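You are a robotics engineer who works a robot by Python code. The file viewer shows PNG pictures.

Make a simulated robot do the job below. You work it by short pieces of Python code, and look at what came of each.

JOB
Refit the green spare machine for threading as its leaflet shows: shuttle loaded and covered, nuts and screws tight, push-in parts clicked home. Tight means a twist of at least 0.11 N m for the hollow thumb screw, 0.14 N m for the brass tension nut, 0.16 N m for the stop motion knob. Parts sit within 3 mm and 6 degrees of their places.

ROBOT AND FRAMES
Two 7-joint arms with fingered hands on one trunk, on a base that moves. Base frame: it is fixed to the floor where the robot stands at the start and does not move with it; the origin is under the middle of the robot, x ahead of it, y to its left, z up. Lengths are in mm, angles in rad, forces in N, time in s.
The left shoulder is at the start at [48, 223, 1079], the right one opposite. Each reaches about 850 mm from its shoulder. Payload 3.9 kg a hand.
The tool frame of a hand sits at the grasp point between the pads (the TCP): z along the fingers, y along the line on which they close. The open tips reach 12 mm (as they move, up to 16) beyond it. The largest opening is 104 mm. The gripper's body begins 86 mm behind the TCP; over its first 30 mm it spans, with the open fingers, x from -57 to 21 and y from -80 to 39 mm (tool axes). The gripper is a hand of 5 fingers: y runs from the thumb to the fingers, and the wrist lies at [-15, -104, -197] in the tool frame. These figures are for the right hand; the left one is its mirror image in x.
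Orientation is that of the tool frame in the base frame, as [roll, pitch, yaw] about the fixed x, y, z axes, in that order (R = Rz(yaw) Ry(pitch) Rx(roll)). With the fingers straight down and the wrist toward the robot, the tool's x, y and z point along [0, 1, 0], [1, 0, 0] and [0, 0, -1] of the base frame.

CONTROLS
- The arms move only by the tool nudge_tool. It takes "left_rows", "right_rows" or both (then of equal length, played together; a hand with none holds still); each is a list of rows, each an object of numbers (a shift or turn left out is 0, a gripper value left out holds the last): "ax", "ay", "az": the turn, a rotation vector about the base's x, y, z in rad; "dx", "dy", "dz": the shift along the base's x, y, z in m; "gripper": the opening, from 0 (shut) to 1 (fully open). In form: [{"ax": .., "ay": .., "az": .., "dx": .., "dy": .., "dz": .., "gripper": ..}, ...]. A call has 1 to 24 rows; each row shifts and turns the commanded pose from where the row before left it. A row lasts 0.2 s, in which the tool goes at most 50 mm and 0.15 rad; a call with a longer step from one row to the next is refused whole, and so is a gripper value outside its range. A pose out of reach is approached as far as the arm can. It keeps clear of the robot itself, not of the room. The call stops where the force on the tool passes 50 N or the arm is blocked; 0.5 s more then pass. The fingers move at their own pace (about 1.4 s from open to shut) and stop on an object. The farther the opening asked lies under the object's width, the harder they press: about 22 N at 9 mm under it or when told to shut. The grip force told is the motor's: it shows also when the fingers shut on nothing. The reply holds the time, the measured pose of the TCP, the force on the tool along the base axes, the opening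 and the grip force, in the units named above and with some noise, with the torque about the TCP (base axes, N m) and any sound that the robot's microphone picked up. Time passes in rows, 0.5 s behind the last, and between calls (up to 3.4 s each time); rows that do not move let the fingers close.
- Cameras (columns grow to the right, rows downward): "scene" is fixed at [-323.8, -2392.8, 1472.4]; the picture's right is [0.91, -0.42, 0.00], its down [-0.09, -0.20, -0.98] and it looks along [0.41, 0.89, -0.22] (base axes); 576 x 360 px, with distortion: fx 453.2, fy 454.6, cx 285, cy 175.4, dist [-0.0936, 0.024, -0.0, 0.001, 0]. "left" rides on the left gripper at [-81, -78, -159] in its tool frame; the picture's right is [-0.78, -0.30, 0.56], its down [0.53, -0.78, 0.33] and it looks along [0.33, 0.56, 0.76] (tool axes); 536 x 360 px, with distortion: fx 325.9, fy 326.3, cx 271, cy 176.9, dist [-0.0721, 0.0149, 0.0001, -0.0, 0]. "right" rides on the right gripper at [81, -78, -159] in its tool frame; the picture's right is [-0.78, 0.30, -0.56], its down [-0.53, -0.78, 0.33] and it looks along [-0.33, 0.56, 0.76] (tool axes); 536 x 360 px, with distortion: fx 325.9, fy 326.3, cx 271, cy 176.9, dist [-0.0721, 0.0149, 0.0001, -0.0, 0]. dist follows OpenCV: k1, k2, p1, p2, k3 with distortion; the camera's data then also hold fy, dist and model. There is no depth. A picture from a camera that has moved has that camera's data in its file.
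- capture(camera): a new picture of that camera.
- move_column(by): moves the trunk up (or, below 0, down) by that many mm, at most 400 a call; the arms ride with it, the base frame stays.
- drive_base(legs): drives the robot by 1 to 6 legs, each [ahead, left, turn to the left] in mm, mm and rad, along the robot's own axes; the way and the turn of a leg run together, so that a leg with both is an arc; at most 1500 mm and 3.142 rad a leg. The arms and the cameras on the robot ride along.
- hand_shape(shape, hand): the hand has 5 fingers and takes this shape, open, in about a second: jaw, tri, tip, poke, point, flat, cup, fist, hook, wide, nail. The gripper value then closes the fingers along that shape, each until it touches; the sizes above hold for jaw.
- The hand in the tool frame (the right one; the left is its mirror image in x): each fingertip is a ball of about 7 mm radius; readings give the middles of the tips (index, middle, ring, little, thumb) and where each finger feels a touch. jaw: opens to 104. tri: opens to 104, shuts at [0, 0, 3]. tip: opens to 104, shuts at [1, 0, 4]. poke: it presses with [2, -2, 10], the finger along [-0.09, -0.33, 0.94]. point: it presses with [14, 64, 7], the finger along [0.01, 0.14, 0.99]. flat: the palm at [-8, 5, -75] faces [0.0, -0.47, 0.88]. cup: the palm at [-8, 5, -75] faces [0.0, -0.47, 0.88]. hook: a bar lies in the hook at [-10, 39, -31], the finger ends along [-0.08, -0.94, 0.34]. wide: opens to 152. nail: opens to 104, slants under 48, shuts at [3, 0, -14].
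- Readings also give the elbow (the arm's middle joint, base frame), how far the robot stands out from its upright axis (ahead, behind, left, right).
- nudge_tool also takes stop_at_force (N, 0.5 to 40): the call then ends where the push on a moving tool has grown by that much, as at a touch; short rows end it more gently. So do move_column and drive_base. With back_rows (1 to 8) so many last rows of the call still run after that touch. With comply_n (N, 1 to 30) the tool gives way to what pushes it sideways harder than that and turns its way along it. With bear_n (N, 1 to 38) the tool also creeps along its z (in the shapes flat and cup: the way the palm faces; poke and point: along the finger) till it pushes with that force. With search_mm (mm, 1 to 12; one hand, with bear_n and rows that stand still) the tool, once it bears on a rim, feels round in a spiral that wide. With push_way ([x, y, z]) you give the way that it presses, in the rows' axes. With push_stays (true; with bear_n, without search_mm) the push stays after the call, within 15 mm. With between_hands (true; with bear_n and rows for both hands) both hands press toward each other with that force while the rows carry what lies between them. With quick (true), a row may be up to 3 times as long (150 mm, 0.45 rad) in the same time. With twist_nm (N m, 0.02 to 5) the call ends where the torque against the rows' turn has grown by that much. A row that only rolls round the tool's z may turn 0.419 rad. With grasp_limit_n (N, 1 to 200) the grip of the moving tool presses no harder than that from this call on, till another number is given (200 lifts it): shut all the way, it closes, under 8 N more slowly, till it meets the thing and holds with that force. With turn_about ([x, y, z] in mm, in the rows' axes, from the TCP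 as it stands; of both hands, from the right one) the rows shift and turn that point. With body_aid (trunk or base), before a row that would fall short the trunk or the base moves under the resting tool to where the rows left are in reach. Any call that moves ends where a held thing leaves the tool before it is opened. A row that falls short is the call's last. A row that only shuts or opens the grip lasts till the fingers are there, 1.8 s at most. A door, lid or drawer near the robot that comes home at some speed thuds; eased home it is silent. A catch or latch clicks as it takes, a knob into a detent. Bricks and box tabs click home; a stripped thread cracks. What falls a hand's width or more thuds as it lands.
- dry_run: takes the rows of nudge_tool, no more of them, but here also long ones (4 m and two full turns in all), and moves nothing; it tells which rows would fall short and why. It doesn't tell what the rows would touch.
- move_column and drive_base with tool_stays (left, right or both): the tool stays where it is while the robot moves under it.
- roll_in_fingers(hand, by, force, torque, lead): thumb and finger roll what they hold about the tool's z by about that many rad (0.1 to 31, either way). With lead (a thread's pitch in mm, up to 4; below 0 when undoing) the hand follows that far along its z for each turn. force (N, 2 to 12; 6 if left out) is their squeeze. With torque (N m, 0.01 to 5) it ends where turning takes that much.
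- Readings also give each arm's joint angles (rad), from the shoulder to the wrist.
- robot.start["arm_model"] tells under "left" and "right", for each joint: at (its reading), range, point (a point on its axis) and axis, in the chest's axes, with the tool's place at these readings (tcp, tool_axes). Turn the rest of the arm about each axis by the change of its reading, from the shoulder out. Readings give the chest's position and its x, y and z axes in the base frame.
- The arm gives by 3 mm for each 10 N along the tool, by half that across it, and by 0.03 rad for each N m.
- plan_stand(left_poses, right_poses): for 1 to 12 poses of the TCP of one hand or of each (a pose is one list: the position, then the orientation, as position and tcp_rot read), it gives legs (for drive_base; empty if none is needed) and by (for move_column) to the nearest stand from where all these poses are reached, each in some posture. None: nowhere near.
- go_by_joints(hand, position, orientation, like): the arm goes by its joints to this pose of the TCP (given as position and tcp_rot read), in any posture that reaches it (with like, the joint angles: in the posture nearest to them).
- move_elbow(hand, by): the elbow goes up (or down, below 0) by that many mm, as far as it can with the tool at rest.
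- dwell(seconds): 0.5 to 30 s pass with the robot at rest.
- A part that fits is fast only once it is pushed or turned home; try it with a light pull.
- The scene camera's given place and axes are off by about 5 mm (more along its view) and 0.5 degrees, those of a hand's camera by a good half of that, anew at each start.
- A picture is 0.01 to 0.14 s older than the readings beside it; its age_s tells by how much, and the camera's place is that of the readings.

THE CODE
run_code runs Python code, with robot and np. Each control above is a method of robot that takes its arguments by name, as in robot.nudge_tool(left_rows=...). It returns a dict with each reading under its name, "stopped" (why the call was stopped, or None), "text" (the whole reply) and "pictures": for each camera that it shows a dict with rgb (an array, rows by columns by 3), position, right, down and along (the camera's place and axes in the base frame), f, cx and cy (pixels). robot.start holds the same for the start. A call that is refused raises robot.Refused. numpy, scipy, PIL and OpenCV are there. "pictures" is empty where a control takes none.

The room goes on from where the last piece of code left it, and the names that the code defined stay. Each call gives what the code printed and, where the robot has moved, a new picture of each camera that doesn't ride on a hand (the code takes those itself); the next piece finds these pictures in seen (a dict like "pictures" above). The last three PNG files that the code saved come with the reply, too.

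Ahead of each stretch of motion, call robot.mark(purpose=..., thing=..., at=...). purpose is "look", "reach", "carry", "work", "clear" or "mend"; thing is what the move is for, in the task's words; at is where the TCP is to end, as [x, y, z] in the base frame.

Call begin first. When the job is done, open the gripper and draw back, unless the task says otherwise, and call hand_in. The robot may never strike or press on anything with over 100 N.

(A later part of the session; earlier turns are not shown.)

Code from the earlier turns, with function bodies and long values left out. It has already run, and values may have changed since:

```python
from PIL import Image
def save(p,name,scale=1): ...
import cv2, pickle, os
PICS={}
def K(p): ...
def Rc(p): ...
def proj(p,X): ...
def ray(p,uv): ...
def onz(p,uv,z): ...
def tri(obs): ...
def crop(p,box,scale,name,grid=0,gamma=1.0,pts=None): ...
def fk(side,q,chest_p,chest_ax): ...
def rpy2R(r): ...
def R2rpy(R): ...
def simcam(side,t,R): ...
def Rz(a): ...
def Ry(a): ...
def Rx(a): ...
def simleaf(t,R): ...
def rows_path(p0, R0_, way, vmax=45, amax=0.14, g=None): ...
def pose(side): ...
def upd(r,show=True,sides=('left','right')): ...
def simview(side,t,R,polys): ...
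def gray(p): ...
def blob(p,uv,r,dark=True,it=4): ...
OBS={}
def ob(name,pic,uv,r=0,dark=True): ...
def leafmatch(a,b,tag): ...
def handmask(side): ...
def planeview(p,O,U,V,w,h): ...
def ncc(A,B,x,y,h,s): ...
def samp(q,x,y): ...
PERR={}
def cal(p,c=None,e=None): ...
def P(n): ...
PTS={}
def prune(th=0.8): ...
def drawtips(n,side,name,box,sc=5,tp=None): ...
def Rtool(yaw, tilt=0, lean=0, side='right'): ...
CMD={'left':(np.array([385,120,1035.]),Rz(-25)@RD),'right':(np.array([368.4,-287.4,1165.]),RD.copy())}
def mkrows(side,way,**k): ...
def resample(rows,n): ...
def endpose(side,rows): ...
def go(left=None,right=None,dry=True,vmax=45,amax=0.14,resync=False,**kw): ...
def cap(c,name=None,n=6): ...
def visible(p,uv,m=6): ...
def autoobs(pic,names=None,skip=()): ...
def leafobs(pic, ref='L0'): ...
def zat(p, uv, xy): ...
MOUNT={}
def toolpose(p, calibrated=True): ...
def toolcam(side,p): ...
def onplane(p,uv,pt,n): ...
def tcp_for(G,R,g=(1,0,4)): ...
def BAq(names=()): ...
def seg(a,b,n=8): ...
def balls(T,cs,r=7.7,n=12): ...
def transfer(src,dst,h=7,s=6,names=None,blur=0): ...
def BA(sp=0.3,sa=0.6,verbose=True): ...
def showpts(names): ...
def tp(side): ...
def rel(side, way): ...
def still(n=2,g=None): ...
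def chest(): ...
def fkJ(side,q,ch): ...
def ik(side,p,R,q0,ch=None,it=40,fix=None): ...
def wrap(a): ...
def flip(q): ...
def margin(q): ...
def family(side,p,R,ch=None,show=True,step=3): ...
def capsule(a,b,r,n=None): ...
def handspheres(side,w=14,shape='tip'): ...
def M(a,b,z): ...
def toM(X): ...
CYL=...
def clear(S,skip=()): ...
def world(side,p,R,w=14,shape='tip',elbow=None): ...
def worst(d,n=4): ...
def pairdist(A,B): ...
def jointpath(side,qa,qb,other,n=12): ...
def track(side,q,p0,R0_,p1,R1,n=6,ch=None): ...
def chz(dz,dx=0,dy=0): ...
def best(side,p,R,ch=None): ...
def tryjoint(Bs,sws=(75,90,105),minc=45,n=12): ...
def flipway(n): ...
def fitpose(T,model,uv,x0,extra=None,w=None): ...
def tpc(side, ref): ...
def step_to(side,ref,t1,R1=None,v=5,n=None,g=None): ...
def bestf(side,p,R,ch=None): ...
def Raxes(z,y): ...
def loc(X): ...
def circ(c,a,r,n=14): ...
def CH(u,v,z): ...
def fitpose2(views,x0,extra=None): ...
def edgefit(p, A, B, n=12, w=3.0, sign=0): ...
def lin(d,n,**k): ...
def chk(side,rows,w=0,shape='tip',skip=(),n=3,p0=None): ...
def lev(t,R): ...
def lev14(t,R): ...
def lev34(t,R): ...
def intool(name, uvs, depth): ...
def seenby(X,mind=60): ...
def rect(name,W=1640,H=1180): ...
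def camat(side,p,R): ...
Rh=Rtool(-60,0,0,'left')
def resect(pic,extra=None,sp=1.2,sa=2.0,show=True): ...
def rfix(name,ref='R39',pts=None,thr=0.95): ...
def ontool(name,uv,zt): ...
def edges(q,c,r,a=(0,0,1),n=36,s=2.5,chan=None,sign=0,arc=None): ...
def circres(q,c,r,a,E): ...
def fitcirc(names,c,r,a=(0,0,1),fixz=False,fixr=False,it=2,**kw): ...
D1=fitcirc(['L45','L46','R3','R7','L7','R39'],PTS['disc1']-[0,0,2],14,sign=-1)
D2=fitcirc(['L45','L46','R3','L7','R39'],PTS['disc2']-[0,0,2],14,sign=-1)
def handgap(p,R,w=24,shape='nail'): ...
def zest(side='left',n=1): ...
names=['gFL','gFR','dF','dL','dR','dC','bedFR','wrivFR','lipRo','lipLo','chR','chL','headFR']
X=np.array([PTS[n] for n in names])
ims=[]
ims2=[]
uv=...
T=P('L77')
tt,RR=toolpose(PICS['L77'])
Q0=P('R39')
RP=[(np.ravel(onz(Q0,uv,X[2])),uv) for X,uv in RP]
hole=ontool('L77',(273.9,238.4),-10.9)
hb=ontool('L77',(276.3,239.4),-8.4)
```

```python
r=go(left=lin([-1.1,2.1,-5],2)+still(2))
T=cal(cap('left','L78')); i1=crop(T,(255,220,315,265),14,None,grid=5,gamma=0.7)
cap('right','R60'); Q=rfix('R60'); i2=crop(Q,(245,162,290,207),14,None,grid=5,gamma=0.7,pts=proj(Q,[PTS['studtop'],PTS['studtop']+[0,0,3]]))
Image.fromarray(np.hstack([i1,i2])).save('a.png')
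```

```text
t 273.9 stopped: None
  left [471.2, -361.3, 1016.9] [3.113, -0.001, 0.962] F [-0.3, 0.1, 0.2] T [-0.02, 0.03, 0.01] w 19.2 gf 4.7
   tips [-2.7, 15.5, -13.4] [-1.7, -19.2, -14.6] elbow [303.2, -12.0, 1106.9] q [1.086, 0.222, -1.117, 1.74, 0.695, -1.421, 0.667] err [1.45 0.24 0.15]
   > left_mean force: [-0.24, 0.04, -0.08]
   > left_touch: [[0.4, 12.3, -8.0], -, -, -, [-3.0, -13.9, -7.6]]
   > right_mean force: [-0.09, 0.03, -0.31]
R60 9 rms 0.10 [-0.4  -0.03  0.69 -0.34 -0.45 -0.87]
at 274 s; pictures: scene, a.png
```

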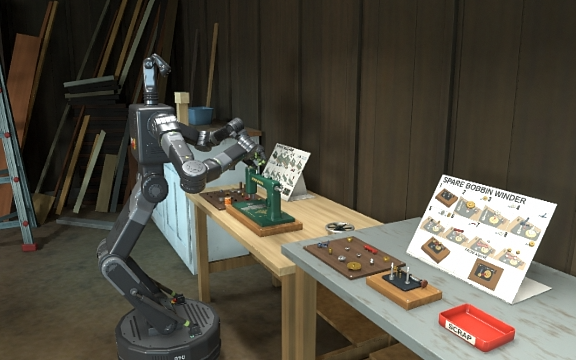

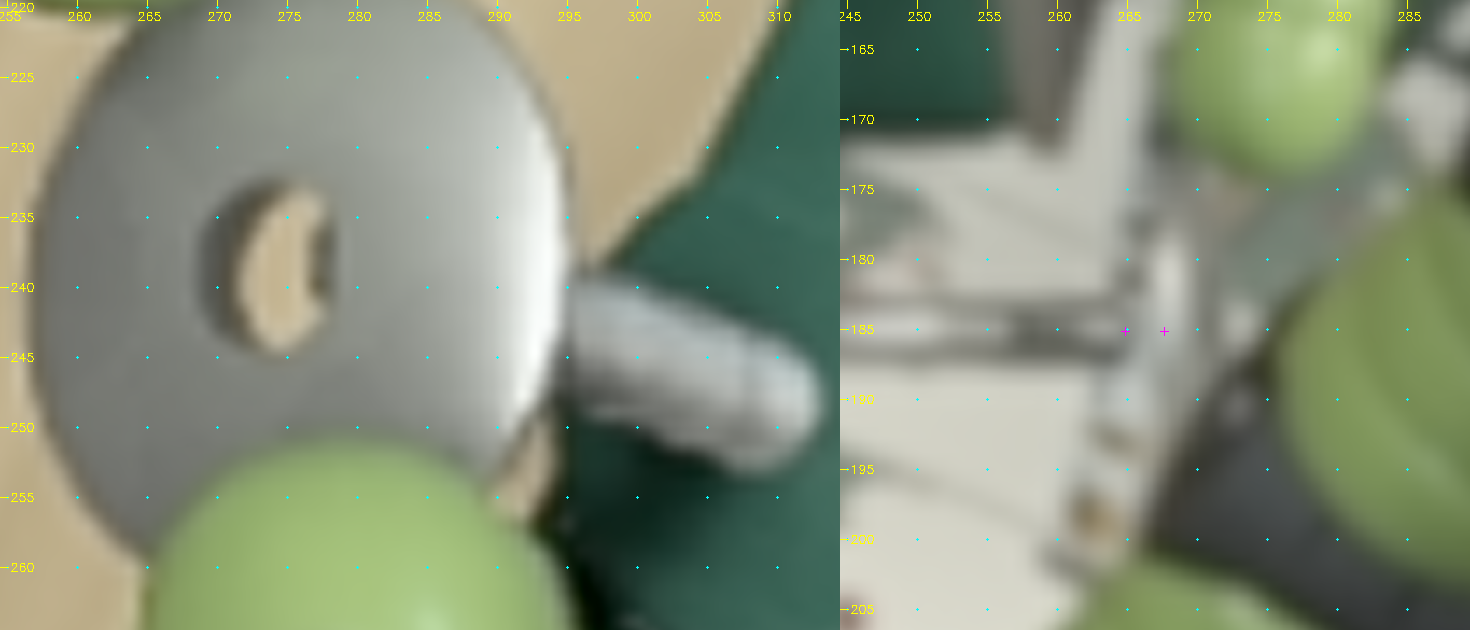

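```python
MOUNT2={s:(MOUNT[s][0]+([0,0,2.0] if s=='left' else [0,0,0]),MOUNT[s][1]) for s in MOUNT}
def toolpose(p,calibrated=True):
    q=cal(p,np.zeros(6)) if calibrated else p
    t,Rm=MOUNT2[p['cam']]; R=Rc(q).T@Rm
    return q['position']-R@t,R
def toolcam(side,p):
    q=dict(p); q['position']=MOUNT2[side][0].copy(); q['right'],q['down'],q['along']=MOUNT2[side][1]; q['name']=None
    return cal(q)
r=go(left=lin([0.3,-1.05,-2],1)+lin([0,0,-5],5)+still(1),stop_at_force=2)
T=cal(cap('left','L79')); i1=crop(T,(255,220,315,265),14,None,grid=5,gamma=0.7)
cap('right','R61'); Q=rfix('R61'); i2=crop(Q,(245,162,290,207),14,None,grid=5,gamma=0.7,pts=proj(Q,[PTS['studtop'],PTS['studtop']+[0,0,3]]))
Image.fromarray(np.hstack([i1,i2])).save('a.png')
```

```text
t 275.6 stopped: None
  left [471.6, -363.8, 1010.5] [3.113, -0.001, 0.962] F [0.5, 1.3, -0.3] T [-0.01, -0.01, -0.01] w 19.5 gf 4.8
   tips [-2.7, 15.5, -13.4] [-1.7, -19.2, -14.6] elbow [299.6, -15.0, 1107.7] q [1.075, 0.218, -1.124, 1.731, 0.682, -1.407, 0.665] err [ 1.55 -1.21  0.75]
   > left_touch: [[-0.6, 11.9, -8.8], -, -, -, [-2.9, -13.7, -7.7]]
R61 8 rms 0.10 [-0.48 -0.19  0.67 -0.8  -0.24 -0.98]
at 276 s; pictures: scene, a.png
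```

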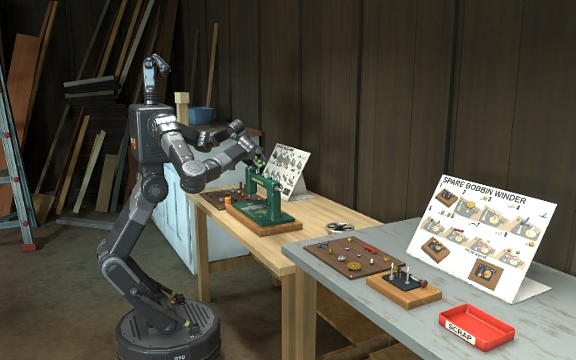

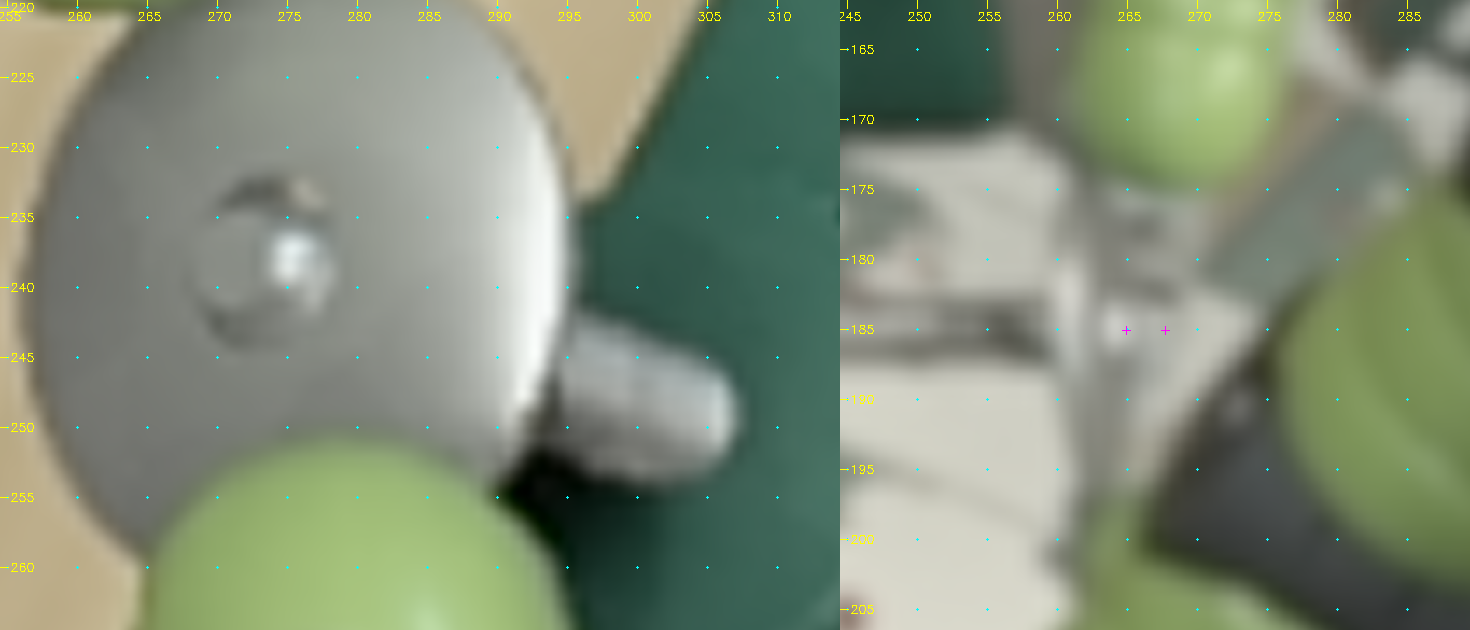

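```python
r=go(left=lin([0,0,-24],5)+lin([0,0,-6],3),stop_at_force=2.5)
z0=pose('left')[0][2]
if z0<988:
    robot.mark(purpose='clear',thing='first tension disc',at=[471,-364,1045])
    r=go(left=still(1,0.35)+still(1)+lin([0,0,12],1)+lin([0,0,36],1),grasp_limit_n=200)
T=cal(cap('left','L80')); i1=crop(T,(260,200,350,290),7,None,grid=10,gamma=0.7)
cap('right','R62'); Q=rfix('R62'); i2=crop(Q,(220,160,283,223),10,None,grid=10,gamma=0.7)
Image.fromarray(np.hstack([i1,i2])).save('a.png')
```

```text
t 277.6 stopped: None
  left [470.7, -362.4, 979.6] [3.113, -0.001, 0.962] F [0.1, 0.0, -0.3] T [-0.01, 0.04, 0.0] w 19.7 gf 5.7
   tips [-3.3, 17.2, -14.2] [-1.6, -17.8, -14.4] elbow [291.0, -9.9, 1091.2] q [1.023, 0.227, -1.152, 1.714, 0.635, -1.351, 0.663] err [ 0.65  0.19 -0.15]
   > left_touch: [[-0.5, 12.1, -8.0], -, -, -, [-2.9, -13.1, -8.5]]
t 279.7 stopped: None
  left [471.7, -363.6, 1028.1] [3.113, -0.001, 0.962] F [0.0, -0.1, 0.2] T [0.0, 0.01, 0.0] w 36.6 gf 0.0
   tips [-1.9, 25.3, -14.3] [-2.3, -26.4, -14.6] elbow [301.8, -14.4, 1116.3] q [1.105, 0.216, -1.11, 1.74, 0.712, -1.433, 0.668] err [ 1.65 -1.01  0.35]
R62 9 rms 0.11 [-0.24  0.02  0.56 -0.28  0.16 -1.  ]
at 280 s; pictures: scene, a.png
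```

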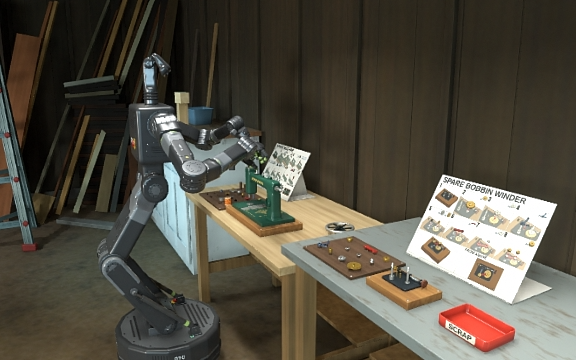

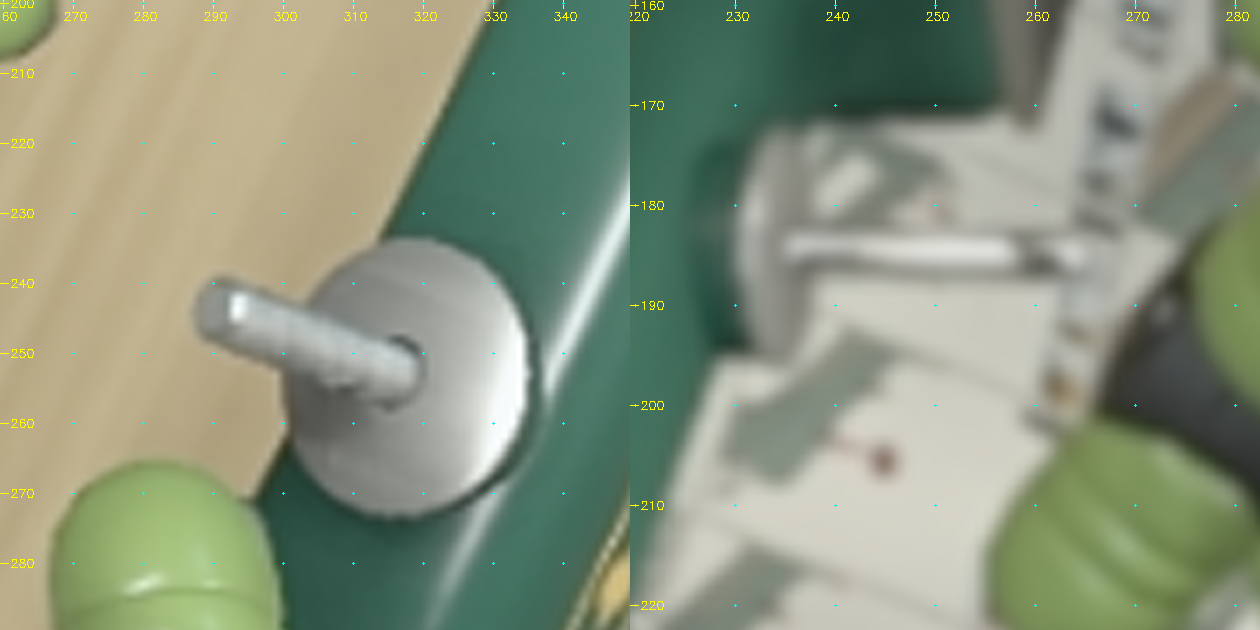

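```python
CYL.pop('disc1'); STUD_CMD=CMD['left'][0].copy()
robot.mark(purpose='reach',thing='second tension disc',at=[454,-10,771])
R=CMD['left'][1]
way=[(np.array([462,-310,1048.]),R),(np.array([452,-210,1030.]),R),(np.array([452,-40,870.]),R),(np.array([453.6,-9.6,790.]),R,None,30)]
rows=mkrows('left',way)
def lookcirc(name,c0,r,chan=None,sign=-1,arc=None,feats=None):
    T=cal(cap('left',name)); tt,RR=toolpose(PICS[name])
    for s in(4,2.5): c=fitcirc([name],c0,r,fixz=True,fixr=True,sign=sign,arc=arc,chan=chan,s=s,it=1); c0=c[:3]
    xt=RR.T@(c0-tt); print('tcp',tt,'reading',pose('left')[0],'in tool',xt); return T,xt
if chk('left',rows,w=36,shape='nail'):
    r=go(left=rows+still(2))
    T,xt=lookcirc('L81',D2[:3],13.15,arc=lambda w,n:w[1]<260)
    crop(T,(230,180,320,290),6,'a.png',grid=10,gamma=0.7)
    T4=P('L74'); t4,R4_=toolpose(PICS['L74']); c=fitcirc(['L74'],D1[:3],13.15,fixz=True,fixr=True,sign=-1,s=4,it=3); print('L74',t4,R4_.T@(c[:3]-t4))
```

```text
14 rows; least clearance [('knob', (14, 14)), ('disc2', (15, 14)), ('oil', (24, 14)), ('pbar', (24, 3)), ('table', (24, 14))]
every row is in reach
t 283.7 stopped: None
  left [454.9, -8.5, 789.8] [3.113, -0.001, 0.962] F [0.4, 0.7, 0.0] T [0.02, 0.0, 0.01] w 36.6 gf 0.2
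   tips [-1.9, 25.3, -14.3] [-2.3, -26.4, -14.6] elbow [118.8, 195.1, 1090.6] q [0.531, 0.981, -0.997, 1.588, 1.112, -0.572, -0.122] err [ 1.3  1.1 -0.2]
   > left_mean force: [0.02, -0.09, -0.44]
   > right_mean force: [-0.11, 0.29, 0.03]
circle [453.96 -11.8  780.65  13.15] rms px 0.21 {'L81': 26}
circle [453.96 -11.82 780.65  13.15] rms px 0.16 {'L81': 28}
tcp [453.94 -10.8  791.7 ] reading [454.9  -8.5 789.8] in tool [-0.84  0.3  11.07]
circle [455.37 -71.17 780.77  13.15] rms px 0.16 {'L74': 36}
L74 [456.34 -70.67 771.77] [-0.96 -0.22 -9.01]
at 284 s; pictures: scene, a.png
```

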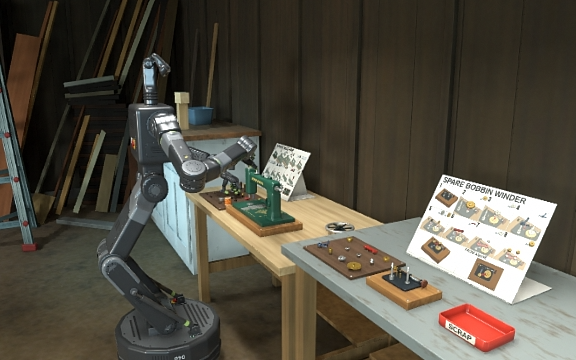

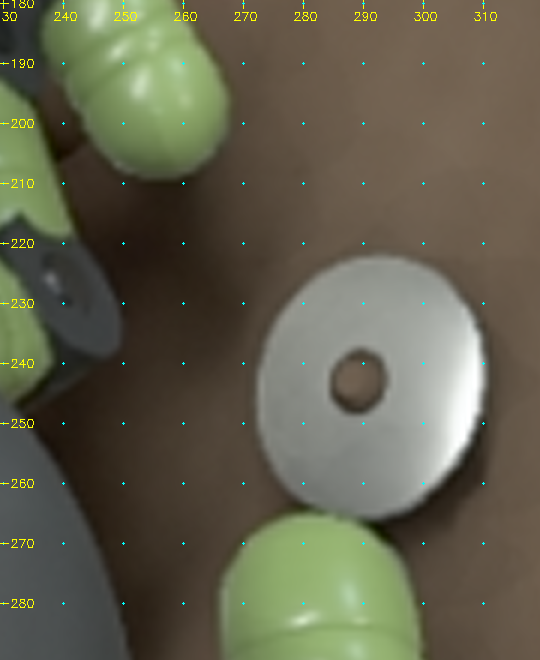

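```python
d=R@np.array([0.8,0.3,19.2])
r=go(left=lin(d*[1,1,0.5],2)+lin([0,0,d[2]/2],2))
r=go(left=still(2,0.12),grasp_limit_n=5)
robot.mark(purpose='carry',thing='second tension disc',at=[471,-364,983])
r=go(left=lin([0,0,6],2)+lin([0,0,16],1))
T=cal(cap('left','L82')); i1=crop(T,(255,215,315,265),12,None,grid=5,gamma=0.7)
if 'left_touch' in r['text']:
    tgt=STUD_CMD+[0,0,-48+30+7+2]
    way=[(np.array([452,-100,920.]),R),(np.array([450,-215,1035.]),R),(np.array([458,-300,1048.]),R),(tgt+[-2,8,10],R,None,30),(tgt,R,None,14)]
    rows=mkrows('left',way)
    if chk('left',rows,w=19,shape='nail',skip=('disc2',)):
        r=go(left=rows+still(2))
        T=cal(cap('left','L83')); i2=crop(T,(255,215,315,265),12,None,grid=5,gamma=0.7)
        cap('right','R63'); Q=rfix('R63'); i3=crop(Q,(245,160,290,210),12,None,grid=5,gamma=0.7,pts=proj(Q,[PTS['studtop']]))
        Image.fromarray(np.hstack([i1,i2,i3])).save('a.png')
```

```text
t 284.8 stopped: None
  left [455.4, -7.5, 770.9] [3.113, -0.001, 0.962] F [0.5, 0.1, 0.3] T [0.06, 0.01, 0.01] w 36.6 gf 0.0
   tips [-1.9, 25.3, -14.3] [-2.3, -26.4, -14.6] elbow [119.7, 187.4, 1080.7] q [0.522, 0.951, -1.009, 1.531, 1.127, -0.539, -0.168] err [0.6  1.96 0.08]
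t 286.7 stopped: None
  left [455.4, -8.7, 772.3] [3.111, -0.001, 0.962] F [0.0, 0.3, 2.5] T [0.03, 0.02, 0.01] w 17.6 gf 4.8
   tips [-3.2, 16.1, -13.3] [-3.0, -19.3, -15.0] elbow [121.7, 188.6, 1084.5] q [0.522, 0.951, -1.007, 1.532, 1.127, -0.541, -0.166] err [0.6  0.76 1.48]
   > left_mean force: [-0.02, 0.3, 0.53]
   > left_touch: [[-0.1, 11.9, -7.1], -, -, -, [-3.7, -14.1, -8.3]]
   > right_mean force: [-0.06, -0.1, 0.12]
t 288.0 stopped: None
  left [455.0, -10.5, 793.4] [3.113, -0.001, 0.962] F [-0.3, -0.7, 1.0] T [0.0, 0.0, 0.03] w 17.1 gf 5.4
   tips [-3.2, 16.1, -13.3] [-2.4, -18.9, -14.6] elbow [122.4, 199.3, 1093.5] q [0.555, 0.991, -1.023, 1.599, 1.112, -0.571, -0.105] err [ 0.2  -1.04  0.58]
   > left_touch: [[1.5, 10.8, -6.5], -, -, -, [-2.7, -13.8, -8.3]]
13 rows; least clearance [('stud', (7, 13)), ('nbar', (24, 11)), ('head', (25, 13)), ('pbar', (30, 9)), ('arm', (38, 13))]
every row is in reach
t 291.8 stopped: None
  left [470.7, -364.1, 1016.4] [3.113, -0.001, 0.962] F [-0.3, -1.0, -0.6] T [0.02, 0.0, -0.03] w 17.0 gf 4.4
   tips [-3.2, 16.1, -13.3] [-1.5, -18.6, -14.6] elbow [300.2, -17.3, 1106.0] q [1.079, 0.211, -1.108, 1.737, 0.686, -1.426, 0.661] err [ 0.65 -1.51 -2.35]
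   > left_mean force: [-0.06, -0.02, -0.38]
   > left_touch: [[1.0, 11.4, -8.5], -, -, -, [-1.8, -14.4, -7.0]]
   > right_mean force: [0.05, 0.02, 0.12]
R63 10 rms 0.24 [-0.62 -0.11 -0.15 -1.21  0.98 -0.87]
at 292 s; pictures: scene, a.png
```

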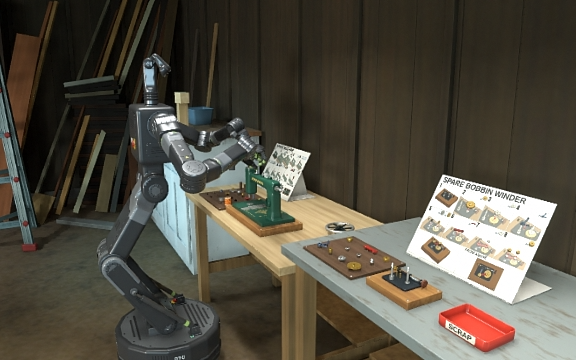

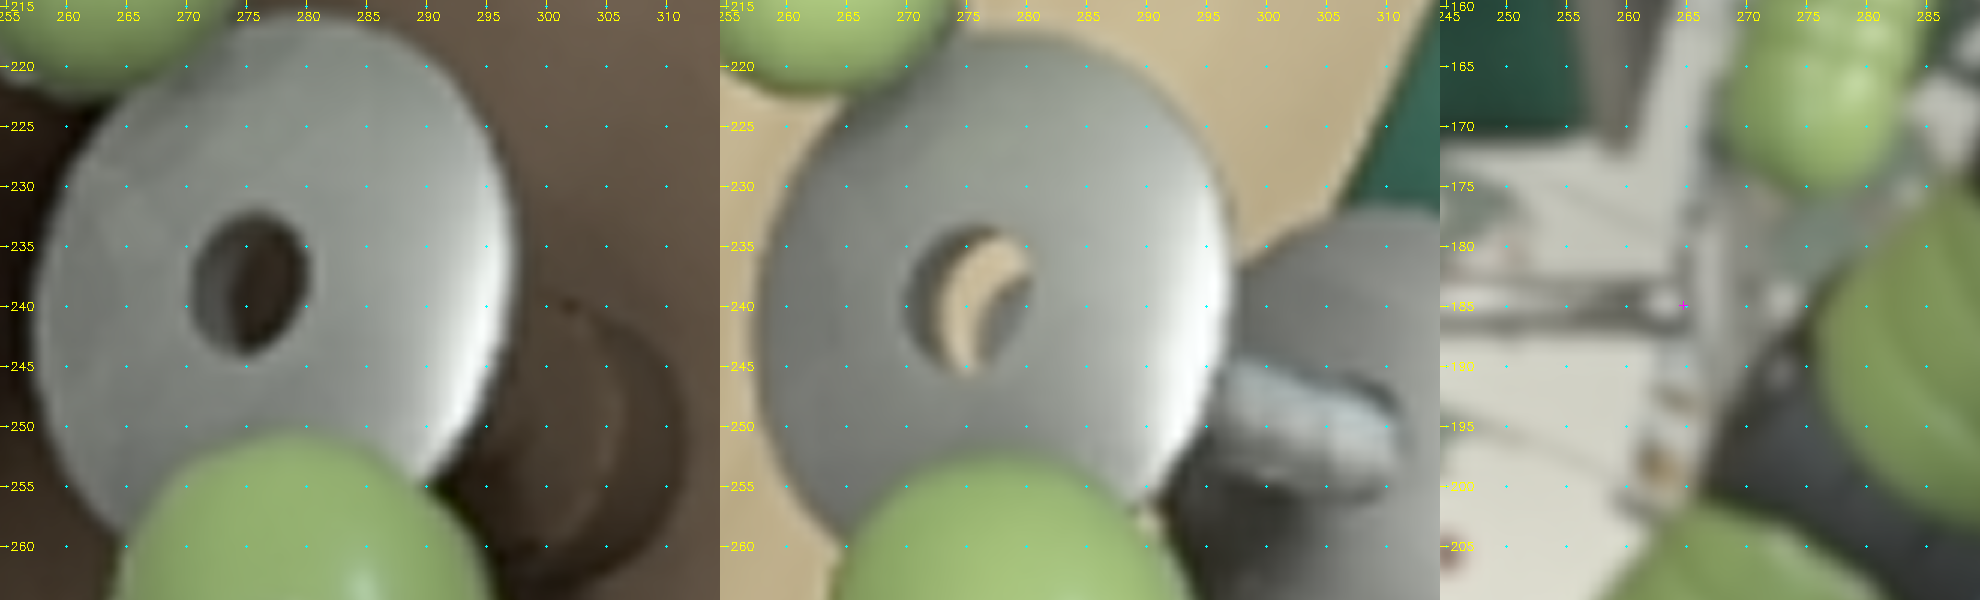

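```python
d=R@np.array([0.45,-0.25,1.5])
r=go(left=lin(d,1)+lin([0,0,-6],5)+lin([0,0,-19],4)+lin([0,0,-6],3),stop_at_force=2.2)
T=cal(cap('left','L84')); i1=crop(T,(250,210,320,270),10,None,grid=5,gamma=0.7)
cap('right','R64'); Q=rfix('R64'); i2=crop(Q,(220,155,280,215),10,None,grid=10,gamma=0.7)
Image.fromarray(np.hstack([i1,i2])).save('a.png')
```

```text
t 294.7 stopped: stopped in row 12 (left hand): the force on the tool changed by as much as was asked; the commanded pose now lies on the row's line, as far along as the tool got
  left [470.5, -362.3, 990.6] [3.117, -0.001, 0.963] F [1.1, -1.9, -1.3] T [0.04, 0.01, 0.02] w 17.3 gf 4.9
   tips [-3.2, 16.1, -13.3] [-2.1, -18.3, -14.7] elbow [293.2, -12.6, 1095.7] q [1.031, 0.225, -1.129, 1.723, 0.648, -1.375, 0.653] err [0. 0. 0.]
   > left_touch: [[0.6, 11.5, -7.4], -, -, -, [-1.5, -12.3, -7.4]]
   > stopped in row 12 (left hand): the force on the tool changed by as much as was asked; the commanded pose now lies on the row's line, as far along as the tool got
R64 8 rms 0.25 [-0.4  -0.59 -0.34 -1.95  0.83 -0.86]
at 295 s; pictures: scene, a.png
```

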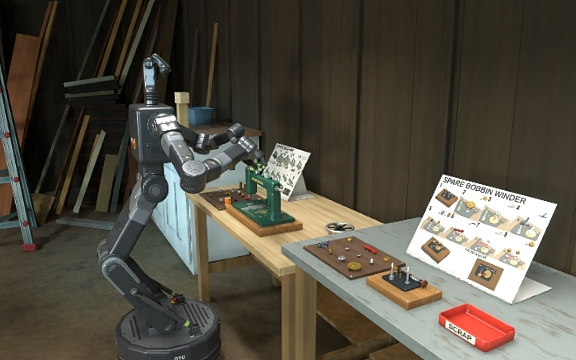

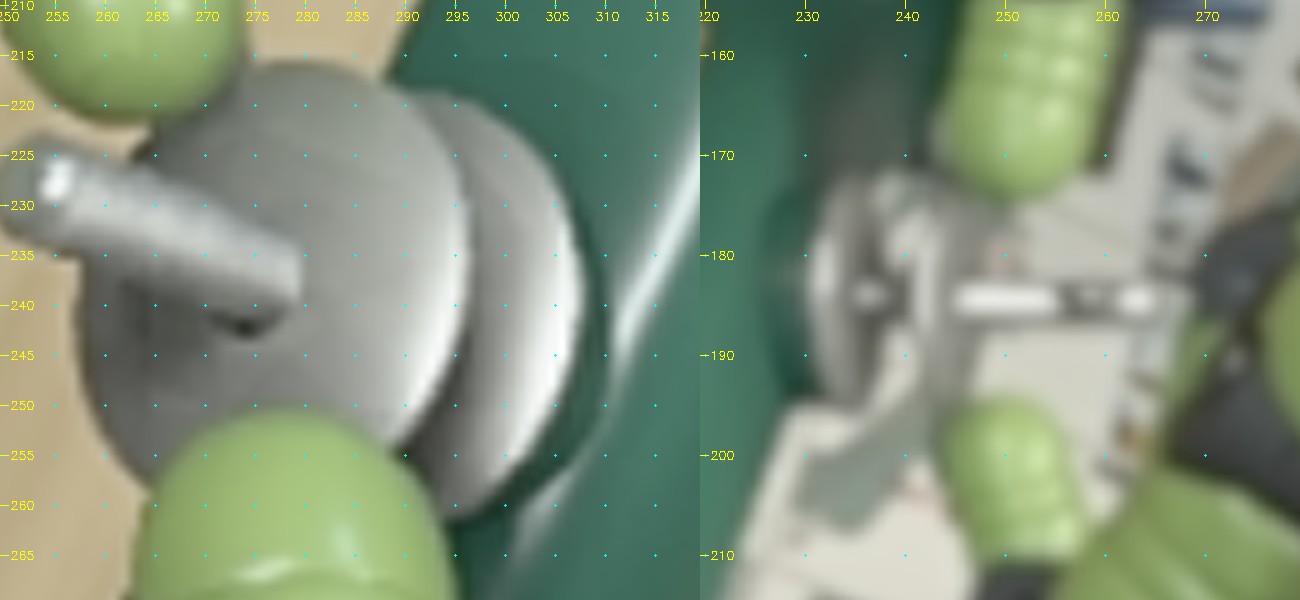

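```python
r=go(left=lin([0.4,-0.7,-6],2))
robot.mark(purpose='clear',thing='second tension disc',at=[468,-358,1050])
r=go(left=still(1,0.35)+lin([0,0,12],1)+lin([0,0,30],1)+lin([-3,6,25],1),grasp_limit_n=200)
CYL.pop('disc2')
r=upd(robot.hand_shape(shape='tip',hand='left'),sides=('left',))
cap('right','R65'); Q=rfix('R65'); crop(Q,(220,155,280,215),10,'b.png',grid=10,gamma=0.7)
print(seenby([393,-79,788])[:12])
ims=[]
for k in('L45','L81','L30','L7','L73','R3'):
    q=P(k); X=np.array([393.2,-79.2,782]); u,v=proj(q,X)[0].astype(int); h=int(20*326/((X-q['position'])@q['along']))
    ims.append(cv2.resize(crop(q,(u-h,v-h,u+h,v+h),200/h,None,gamma=0.6,grid=10,pts=proj(q,[PTS['spring'],[393.2,-79.2,771]])),(400,400)))
Image.fromarray(np.vstack([np.hstack(ims[:3]),np.hstack(ims[3:])])).save('a.png')
```

```text
t 295.4 stopped: None
  left [471.2, -361.8, 984.7] [3.115, -0.003, 0.963] F [0.3, 0.0, -0.5] T [0.01, 0.01, -0.01] w 17.5 gf 4.4
   tips [-3.2, 16.1, -13.3] [-2.1, -19.5, -14.5] elbow [290.2, -12.8, 1092.3] q [1.021, 0.222, -1.136, 1.716, 0.637, -1.365, 0.653] err [0.3 1.2 0.1]
   > left_touch: [[0.6, 10.3, -6.9], -, -, -, [-1.4, -14.3, -8.6]]
t 297.5 stopped: None
  left [469.1, -357.4, 1051.6] [3.115, -0.003, 0.963] F [-1.5, 1.5, 0.1] T [0.01, -0.02, -0.01] w 36.8 gf 0.0
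   tips [-2.7, 26.4, -14.1] [-1.1, -25.4, -15.0] elbow [306.2, -17.4, 1123.8] q [1.124, 0.208, -1.056, 1.763, 0.737, -1.501, 0.653] err [ 1.2 -0.4  0. ]
t 298.4 stopped: None
  left [469.5, -357.8, 1051.4] [3.115, -0.003, 0.963] F [0.2, -0.5, -0.1] T [0.03, 0.0, -0.03] w 94.1 gf 0.0
R65 8 rms 0.12 [-0.55 -0.24  0.68 -1.01  0.07 -0.95]
[('L74', 132, [373, 284]), ('L75', 134, [374, 285]), ('L76', 150, [388, 289]), ('L73', 151, [387, 289]), ('L81', 152, [439, 173]), ('L82', 153, [441, 175]), ('L45', 178, [511, 206]), ('R12', 241, [264, 260]), ('L36', 264, [213, 65]), ('L31', 273, [215, 101]), ('L32', 273, [215, 102]), ('L10', 278, [187, 108])]
at 299 s; pictures: scene, b.png, a.png
```

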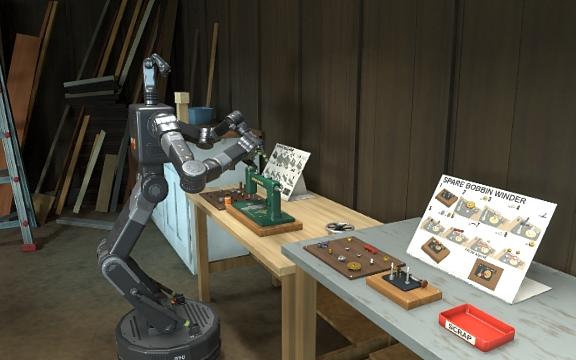

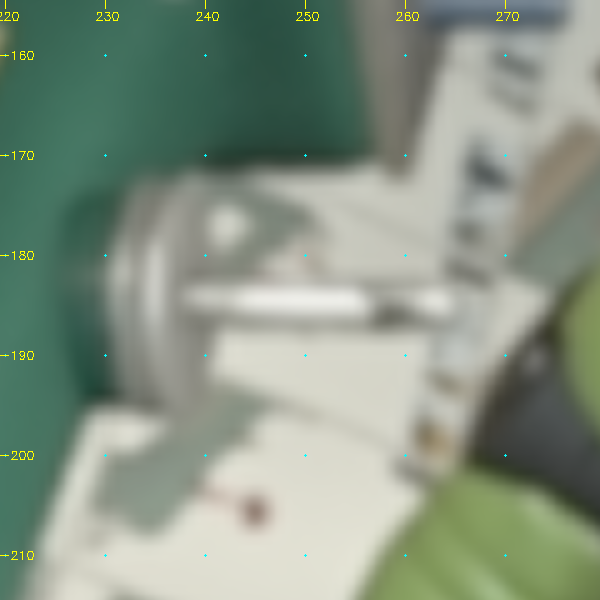

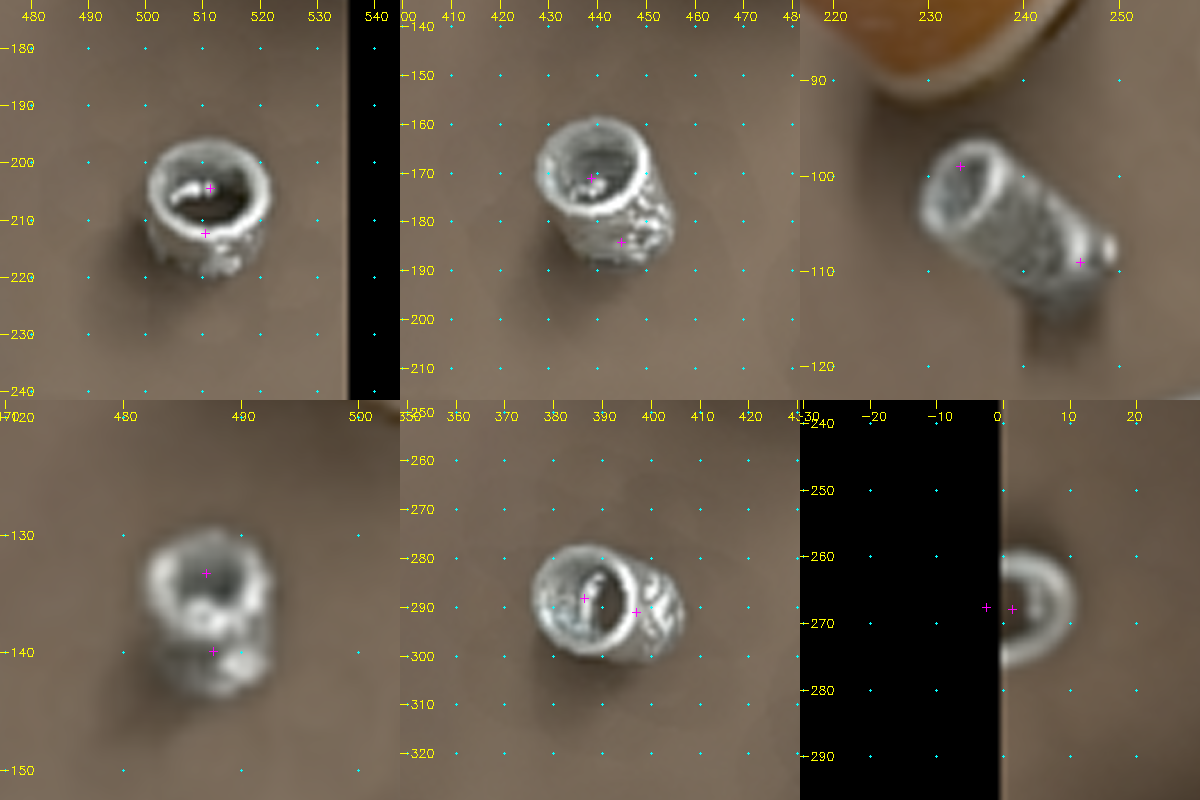

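```python
X,e=tri([(P('L45'),(511,204.5)),(P('L46'),(508.5,250.3)),(P('L73'),(386.3,288.5)),(P('L7'),(487.3,134.2)),(P('L30'),(233.7,101)),(P('L81'),(439,168.5)),(P('L13'),proj(P('L13'),[393,-79,790])[0])][:6])[:2]; print(X,e); SP=X
KN=fitcirc(['L45','L46'],[385,-10,786],22,s=5,sign=-1,it=3); 
CYL['spring']=(SP[0],SP[1],5,SP[2]); CYL['bobbin']=(360,-80,8,783); CYL['knob']=(KN[0],KN[1],KN[3],792)
for yaw in(-45,-35,-25,-10,0):
    R=Rtool(yaw,0,0,'left'); print(yaw,worst(clear(world('left',SP+[0,0,-2],R,20,'tip'),('spring',)),3))
Rs=Rtool(-20,0,0,'left')
robot.mark(purpose='reach',thing='coil spring',at=[393,-79,788])
way=[(np.array([450,-290,1060.]),Rtool(-33,0,1,'left'),0.19),(np.array([425,-190,1020.]),Rtool(-28,0,0,'left'),0.19),(np.array([396,-85,870.]),Rs,0.19),(SP+[0,1,20],Rs,0.19,25)]
rows=mkrows('left',way)
if chk('left',rows,w=20):
    r=go(left=rows+still(2))
    T=cal(cap('left','L85')); tt,RR=toolpose(PICS['L85']); print(tt)
    crop(T,(255,200,335,290),9,'a.png',grid=5,gamma=0.7,pts=proj(T,[SP]))
```

```text
[393.35 -79.37 788.4 ] [0.11, 0.68, 0.48, 0.84, 1.08, 1.49]
circle [387.46 -23.24 781.26  17.68] rms px 1.79 {'L45': 19, 'L46': 34}
-45 [('spool', -1), ('table', 4), ('bobbin', 9)]
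-35 [('table', 4), ('spool', 5), ('bobbin', 5)]
-25 [('bobbin', 2), ('table', 4), ('spool', 11)]
-10 [('bobbin', -2), ('table', 4), ('spool', 19)]
0 [('bobbin', -2), ('table', 4), ('spool', 20)]
13 rows; least clearance [('spring', (12, 13)), ('spool', (16, 13)), ('bobbin', (17, 13)), ('nbar', (21, 3)), ('pbar', (25, 2))]
every row is in reach
t 303.0 stopped: None
  left [395.2, -80.0, 811.2] [3.134, 0.0, 1.221] F [-0.6, 1.1, -0.5] T [-0.01, -0.01, 0.01] w 19.7 gf 0.1
   tips [0.1, 16.9, 3.8] [0.5, -17.6, 3.6] elbow [98.9, 188.0, 1073.2] q [0.407, 0.955, -0.984, 1.969, 0.436, -0.862, 0.721] err [ 1.85 -1.63  2.8 ]
   > left_mean force: [0.39, -0.16, 0.15]
   > right_mean force: [0.19, -0.31, -0.04]
[394.97 -80.75 813.77]
at 303 s; pictures: scene, a.png
```

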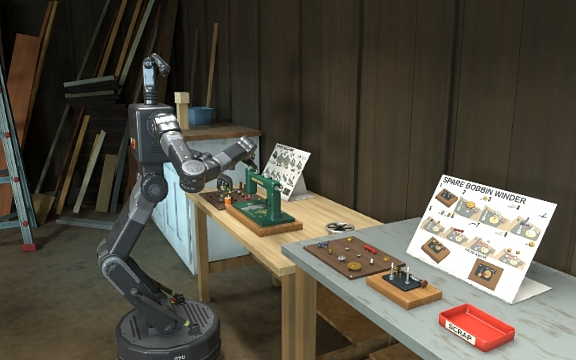

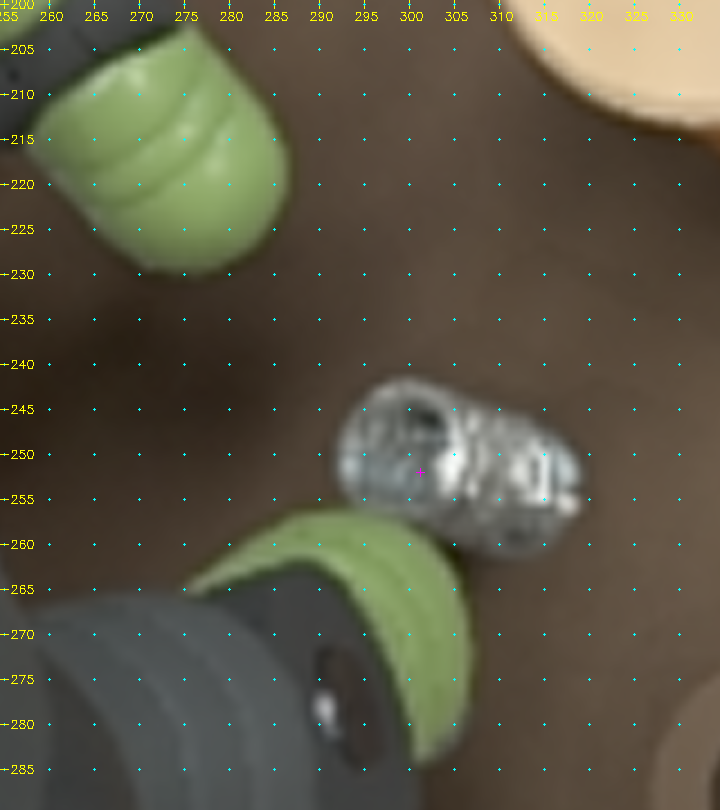

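```python
autoobs('L85',names=['spool','rivNR','rivFR','nut','felt'])
names=['spool','rivNR','rivFR','nut','felt','wrivFL','bedFL','matFR','chL']
crop(T,(150,0,536,360),2.6,'a.png',grid=20,gamma=0.7,pts=proj(T,[PTS[n] for n in names]))
print({n:proj(T,PTS[n])[0].round(1).tolist() for n in names})
```

```text
L85 {'spool': [-1.7, -3.2], 'rivNR': [-2.5, -3.5], 'rivFR': [-6.8, -7.5], 'nut': [-0.9, -1.7]}
{'spool': [336.4, 185.0], 'rivNR': [489.4, 210.1], 'rivFR': [230.9, 61.8], 'nut': [216.6, 94.7], 'felt': [217.8, 157.1], 'wrivFL': [505.3, 85.3], 'bedFL': [500.3, 26.4], 'matFR': [230.9, 53.7], 'chL': [620.6, -135.4]}
at 303 s; pictures: a.png
```

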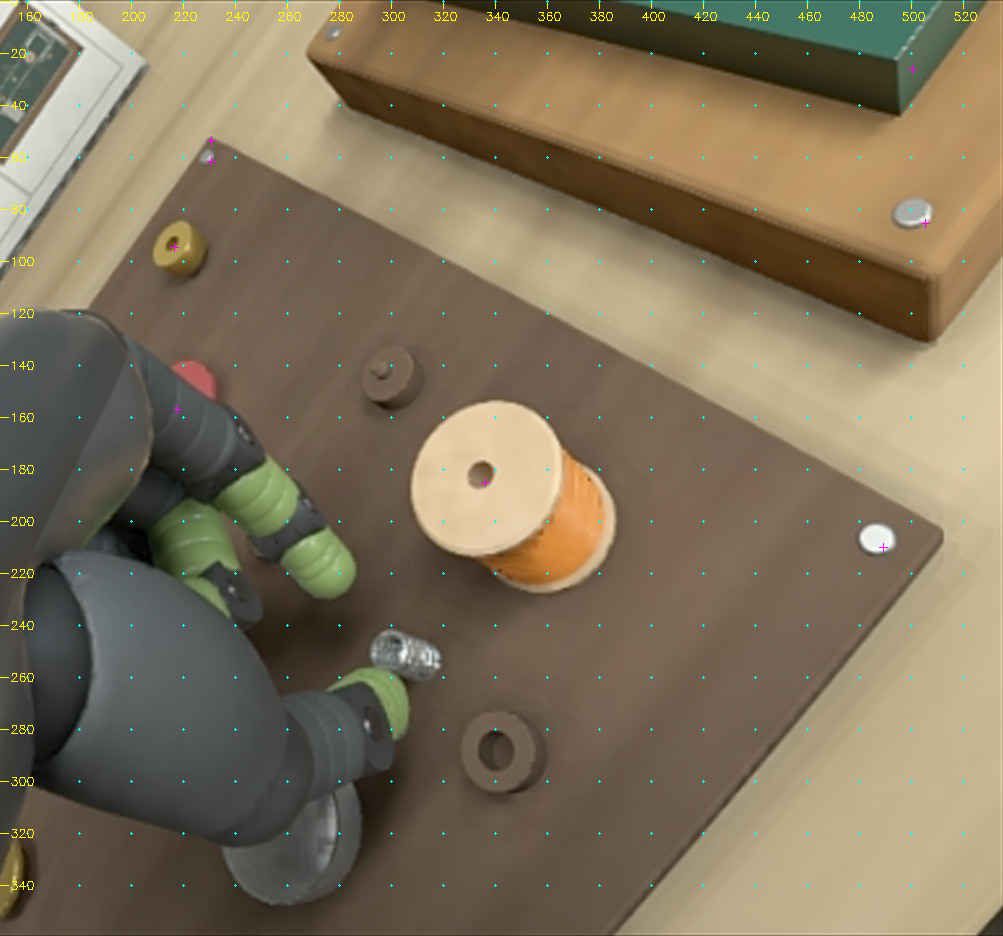

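```python
ob('rivFR','L85',(229,59.7),3,False); ob('wrivFL','L85',(500.5,81.6)); ob('rivNR','L85',(486.8,206.7))
T=resect('L85',sp=2,sa=3); tt,RR=toolpose(PICS['L85']); print(tt)
X=np.ravel(onz(T,(298.8,249.2),788.6)); Xb=np.ravel(onz(T,(312.5,254.3),771)); xt=RR.T@(X-tt); print(X,Xb,'tool',xt)
```

```text
L85 5 rms 0.53 [ 0.76  1.26 -1.07 -2.32  0.67  3.27]
[392.89 -80.07 813.64]
[393.67 -78.68 788.6 ] [392.76 -78.65 771.  ] tool [ 1.54  0.19 25.04]
at 303 s; pictures: none, as the robot has not moved
```

```python
d=RR@np.array([0.85+1.3,-0.5+0.8,24.6])
r=go(left=lin(d*[1,1,0.5],1)+lin([0,0,d[2]/2],2)+still(1))
T=cal(cap('left','L86')); pp=proj(toolcam('left',PICS['L86']),[(-1.3,-0.8,-1),(-1.3,-0.8,18)]); i1=crop(T,(255,205,325,285),8,None,grid=5,gamma=0.7,pts=pp)
r=go(left=still(2,0.045),grasp_limit_n=5)
T=cal(cap('left','L87')); i2=crop(T,(255,205,325,285),8,None,grid=5,gamma=0.7,pts=pp)
Image.fromarray(np.hstack([i1,i2])).save('a.png')
```

```text
t 304.0 stopped: None
  left [395.4, -77.3, 785.3] [3.134, 0.0, 1.221] F [-0.3, -0.2, -0.2] T [-0.01, 0.02, 0.01] w 19.4 gf 0.0
   tips [0.1, 16.9, 3.8] [0.5, -17.6, 3.6] elbow [99.0, 184.9, 1063.4] q [0.377, 0.927, -0.993, 1.899, 0.401, -0.803, 0.714] err [ 0.96 -0.84  1.49]
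t 305.3 stopped: None
  left [395.5, -77.2, 785.6] [3.134, 0.0, 1.221] F [-0.3, 0.2, 0.8] T [0.03, -0.02, 0.0] w 9.1 gf 4.2
   tips [-1.0, 9.7, 4.0] [-0.3, -11.5, 1.9] elbow [99.6, 185.7, 1062.8] q [0.377, 0.927, -0.993, 1.899, 0.401, -0.803, 0.714] err [ 1.06 -0.74  1.79]
   > left_mean force: [0.09, 0.21, -0.12]
   > left_touch: [[-2.2, 5.2, 3.5], -, -, -, [-1.6, -4.8, 3.0]]
   > right_mean force: [-0.05, -0.02, -0.13]
at 305 s; pictures: scene, a.png
```

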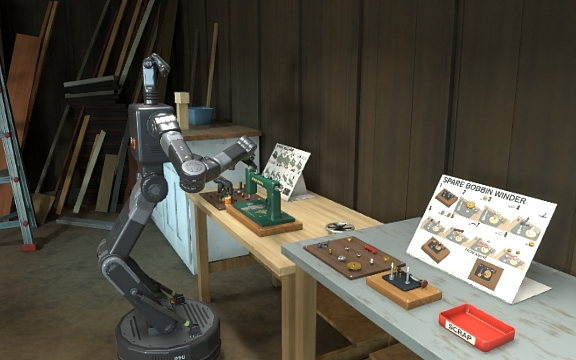

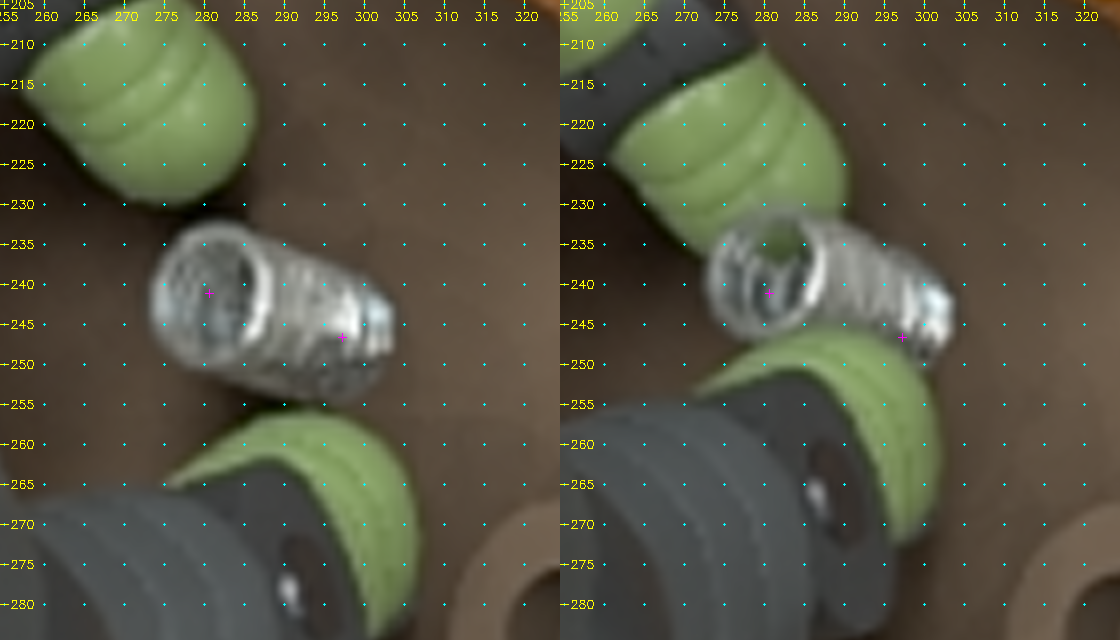

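```python
robot.mark(purpose='carry',thing='coil spring',at=[477,-293,1032])
p,R=CMD['left']; gs=np.array([-1.7,0.8,17.5]); BT=np.array([476.5,-293.4,1024.5])
tgt=BT+[0,0,7]-Rh@gs-[0.8,0,1.5]
way=[(p+[0,0,10],R,None,5),(p+[3,0,50],R,None,25),(np.array([430,-140,960.]),Rtool(-38,0,0,'left')),(np.array([462,-235,1055.]),Rtool(-54,0,0,'left')),(tgt+[0,14,10],Rh,None,30),(tgt,Rh,None,12)]
rows=mkrows('left',way)
if chk('left',rows,w=9,skip=('spring',)):
    r=go(left=rows+still(2))
    T=cal(cap('left','L88')); tt,RR=toolpose(PICS['L88']); print(tt)
    i1=crop(T,(260,215,340,285),10,None,grid=5,gamma=0.7,pts=proj(T,[BT,PTS['holeP']]))
    cap('right','R66'); Q=rfix('R66'); i2=crop(Q,(255,130,315,180),14,None,grid=5,gamma=0.7,pts=proj(Q,[BT,BT+[0,0,7]]))
    Image.fromarray(np.hstack([i1,i2])).save('a.png')
```

```text
16 rows; least clearance [('bobbin', (6, 1)), ('table', (6, 1)), ('pbar', (12, 16)), ('spool', (15, 1)), ('nbar', (16, 16))]
every row is in reach
t 309.7 stopped: None
  left [476.7, -292.3, 1048.1] [3.138, -0.002, 0.519] F [0.4, 0.5, -0.5] T [-0.03, 0.01, -0.01] w 8.9 gf 3.5
   tips [-1.0, 9.7, 4.0] [-0.9, -10.8, 2.5] elbow [295.9, 52.0, 1137.6] q [1.15, 0.431, -1.023, 1.717, 1.175, -1.307, 0.059] err [-0.07 -0.44  0.6 ]
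   > left_mean force: [-0.01, 0.13, 0.05]
   > left_touch: [[-3.9, 4.7, 2.5], -, -, -, [-3.2, -4.9, 3.0]]
   > right_mean force: [0.01, -0.23, 0.15]
[ 476.29 -293.28 1048.71]
R66 11 rms 0.12 [-0.56 -0.18  0.49 -0.92  0.44 -1.13]
at 310 s; pictures: scene, a.png
```

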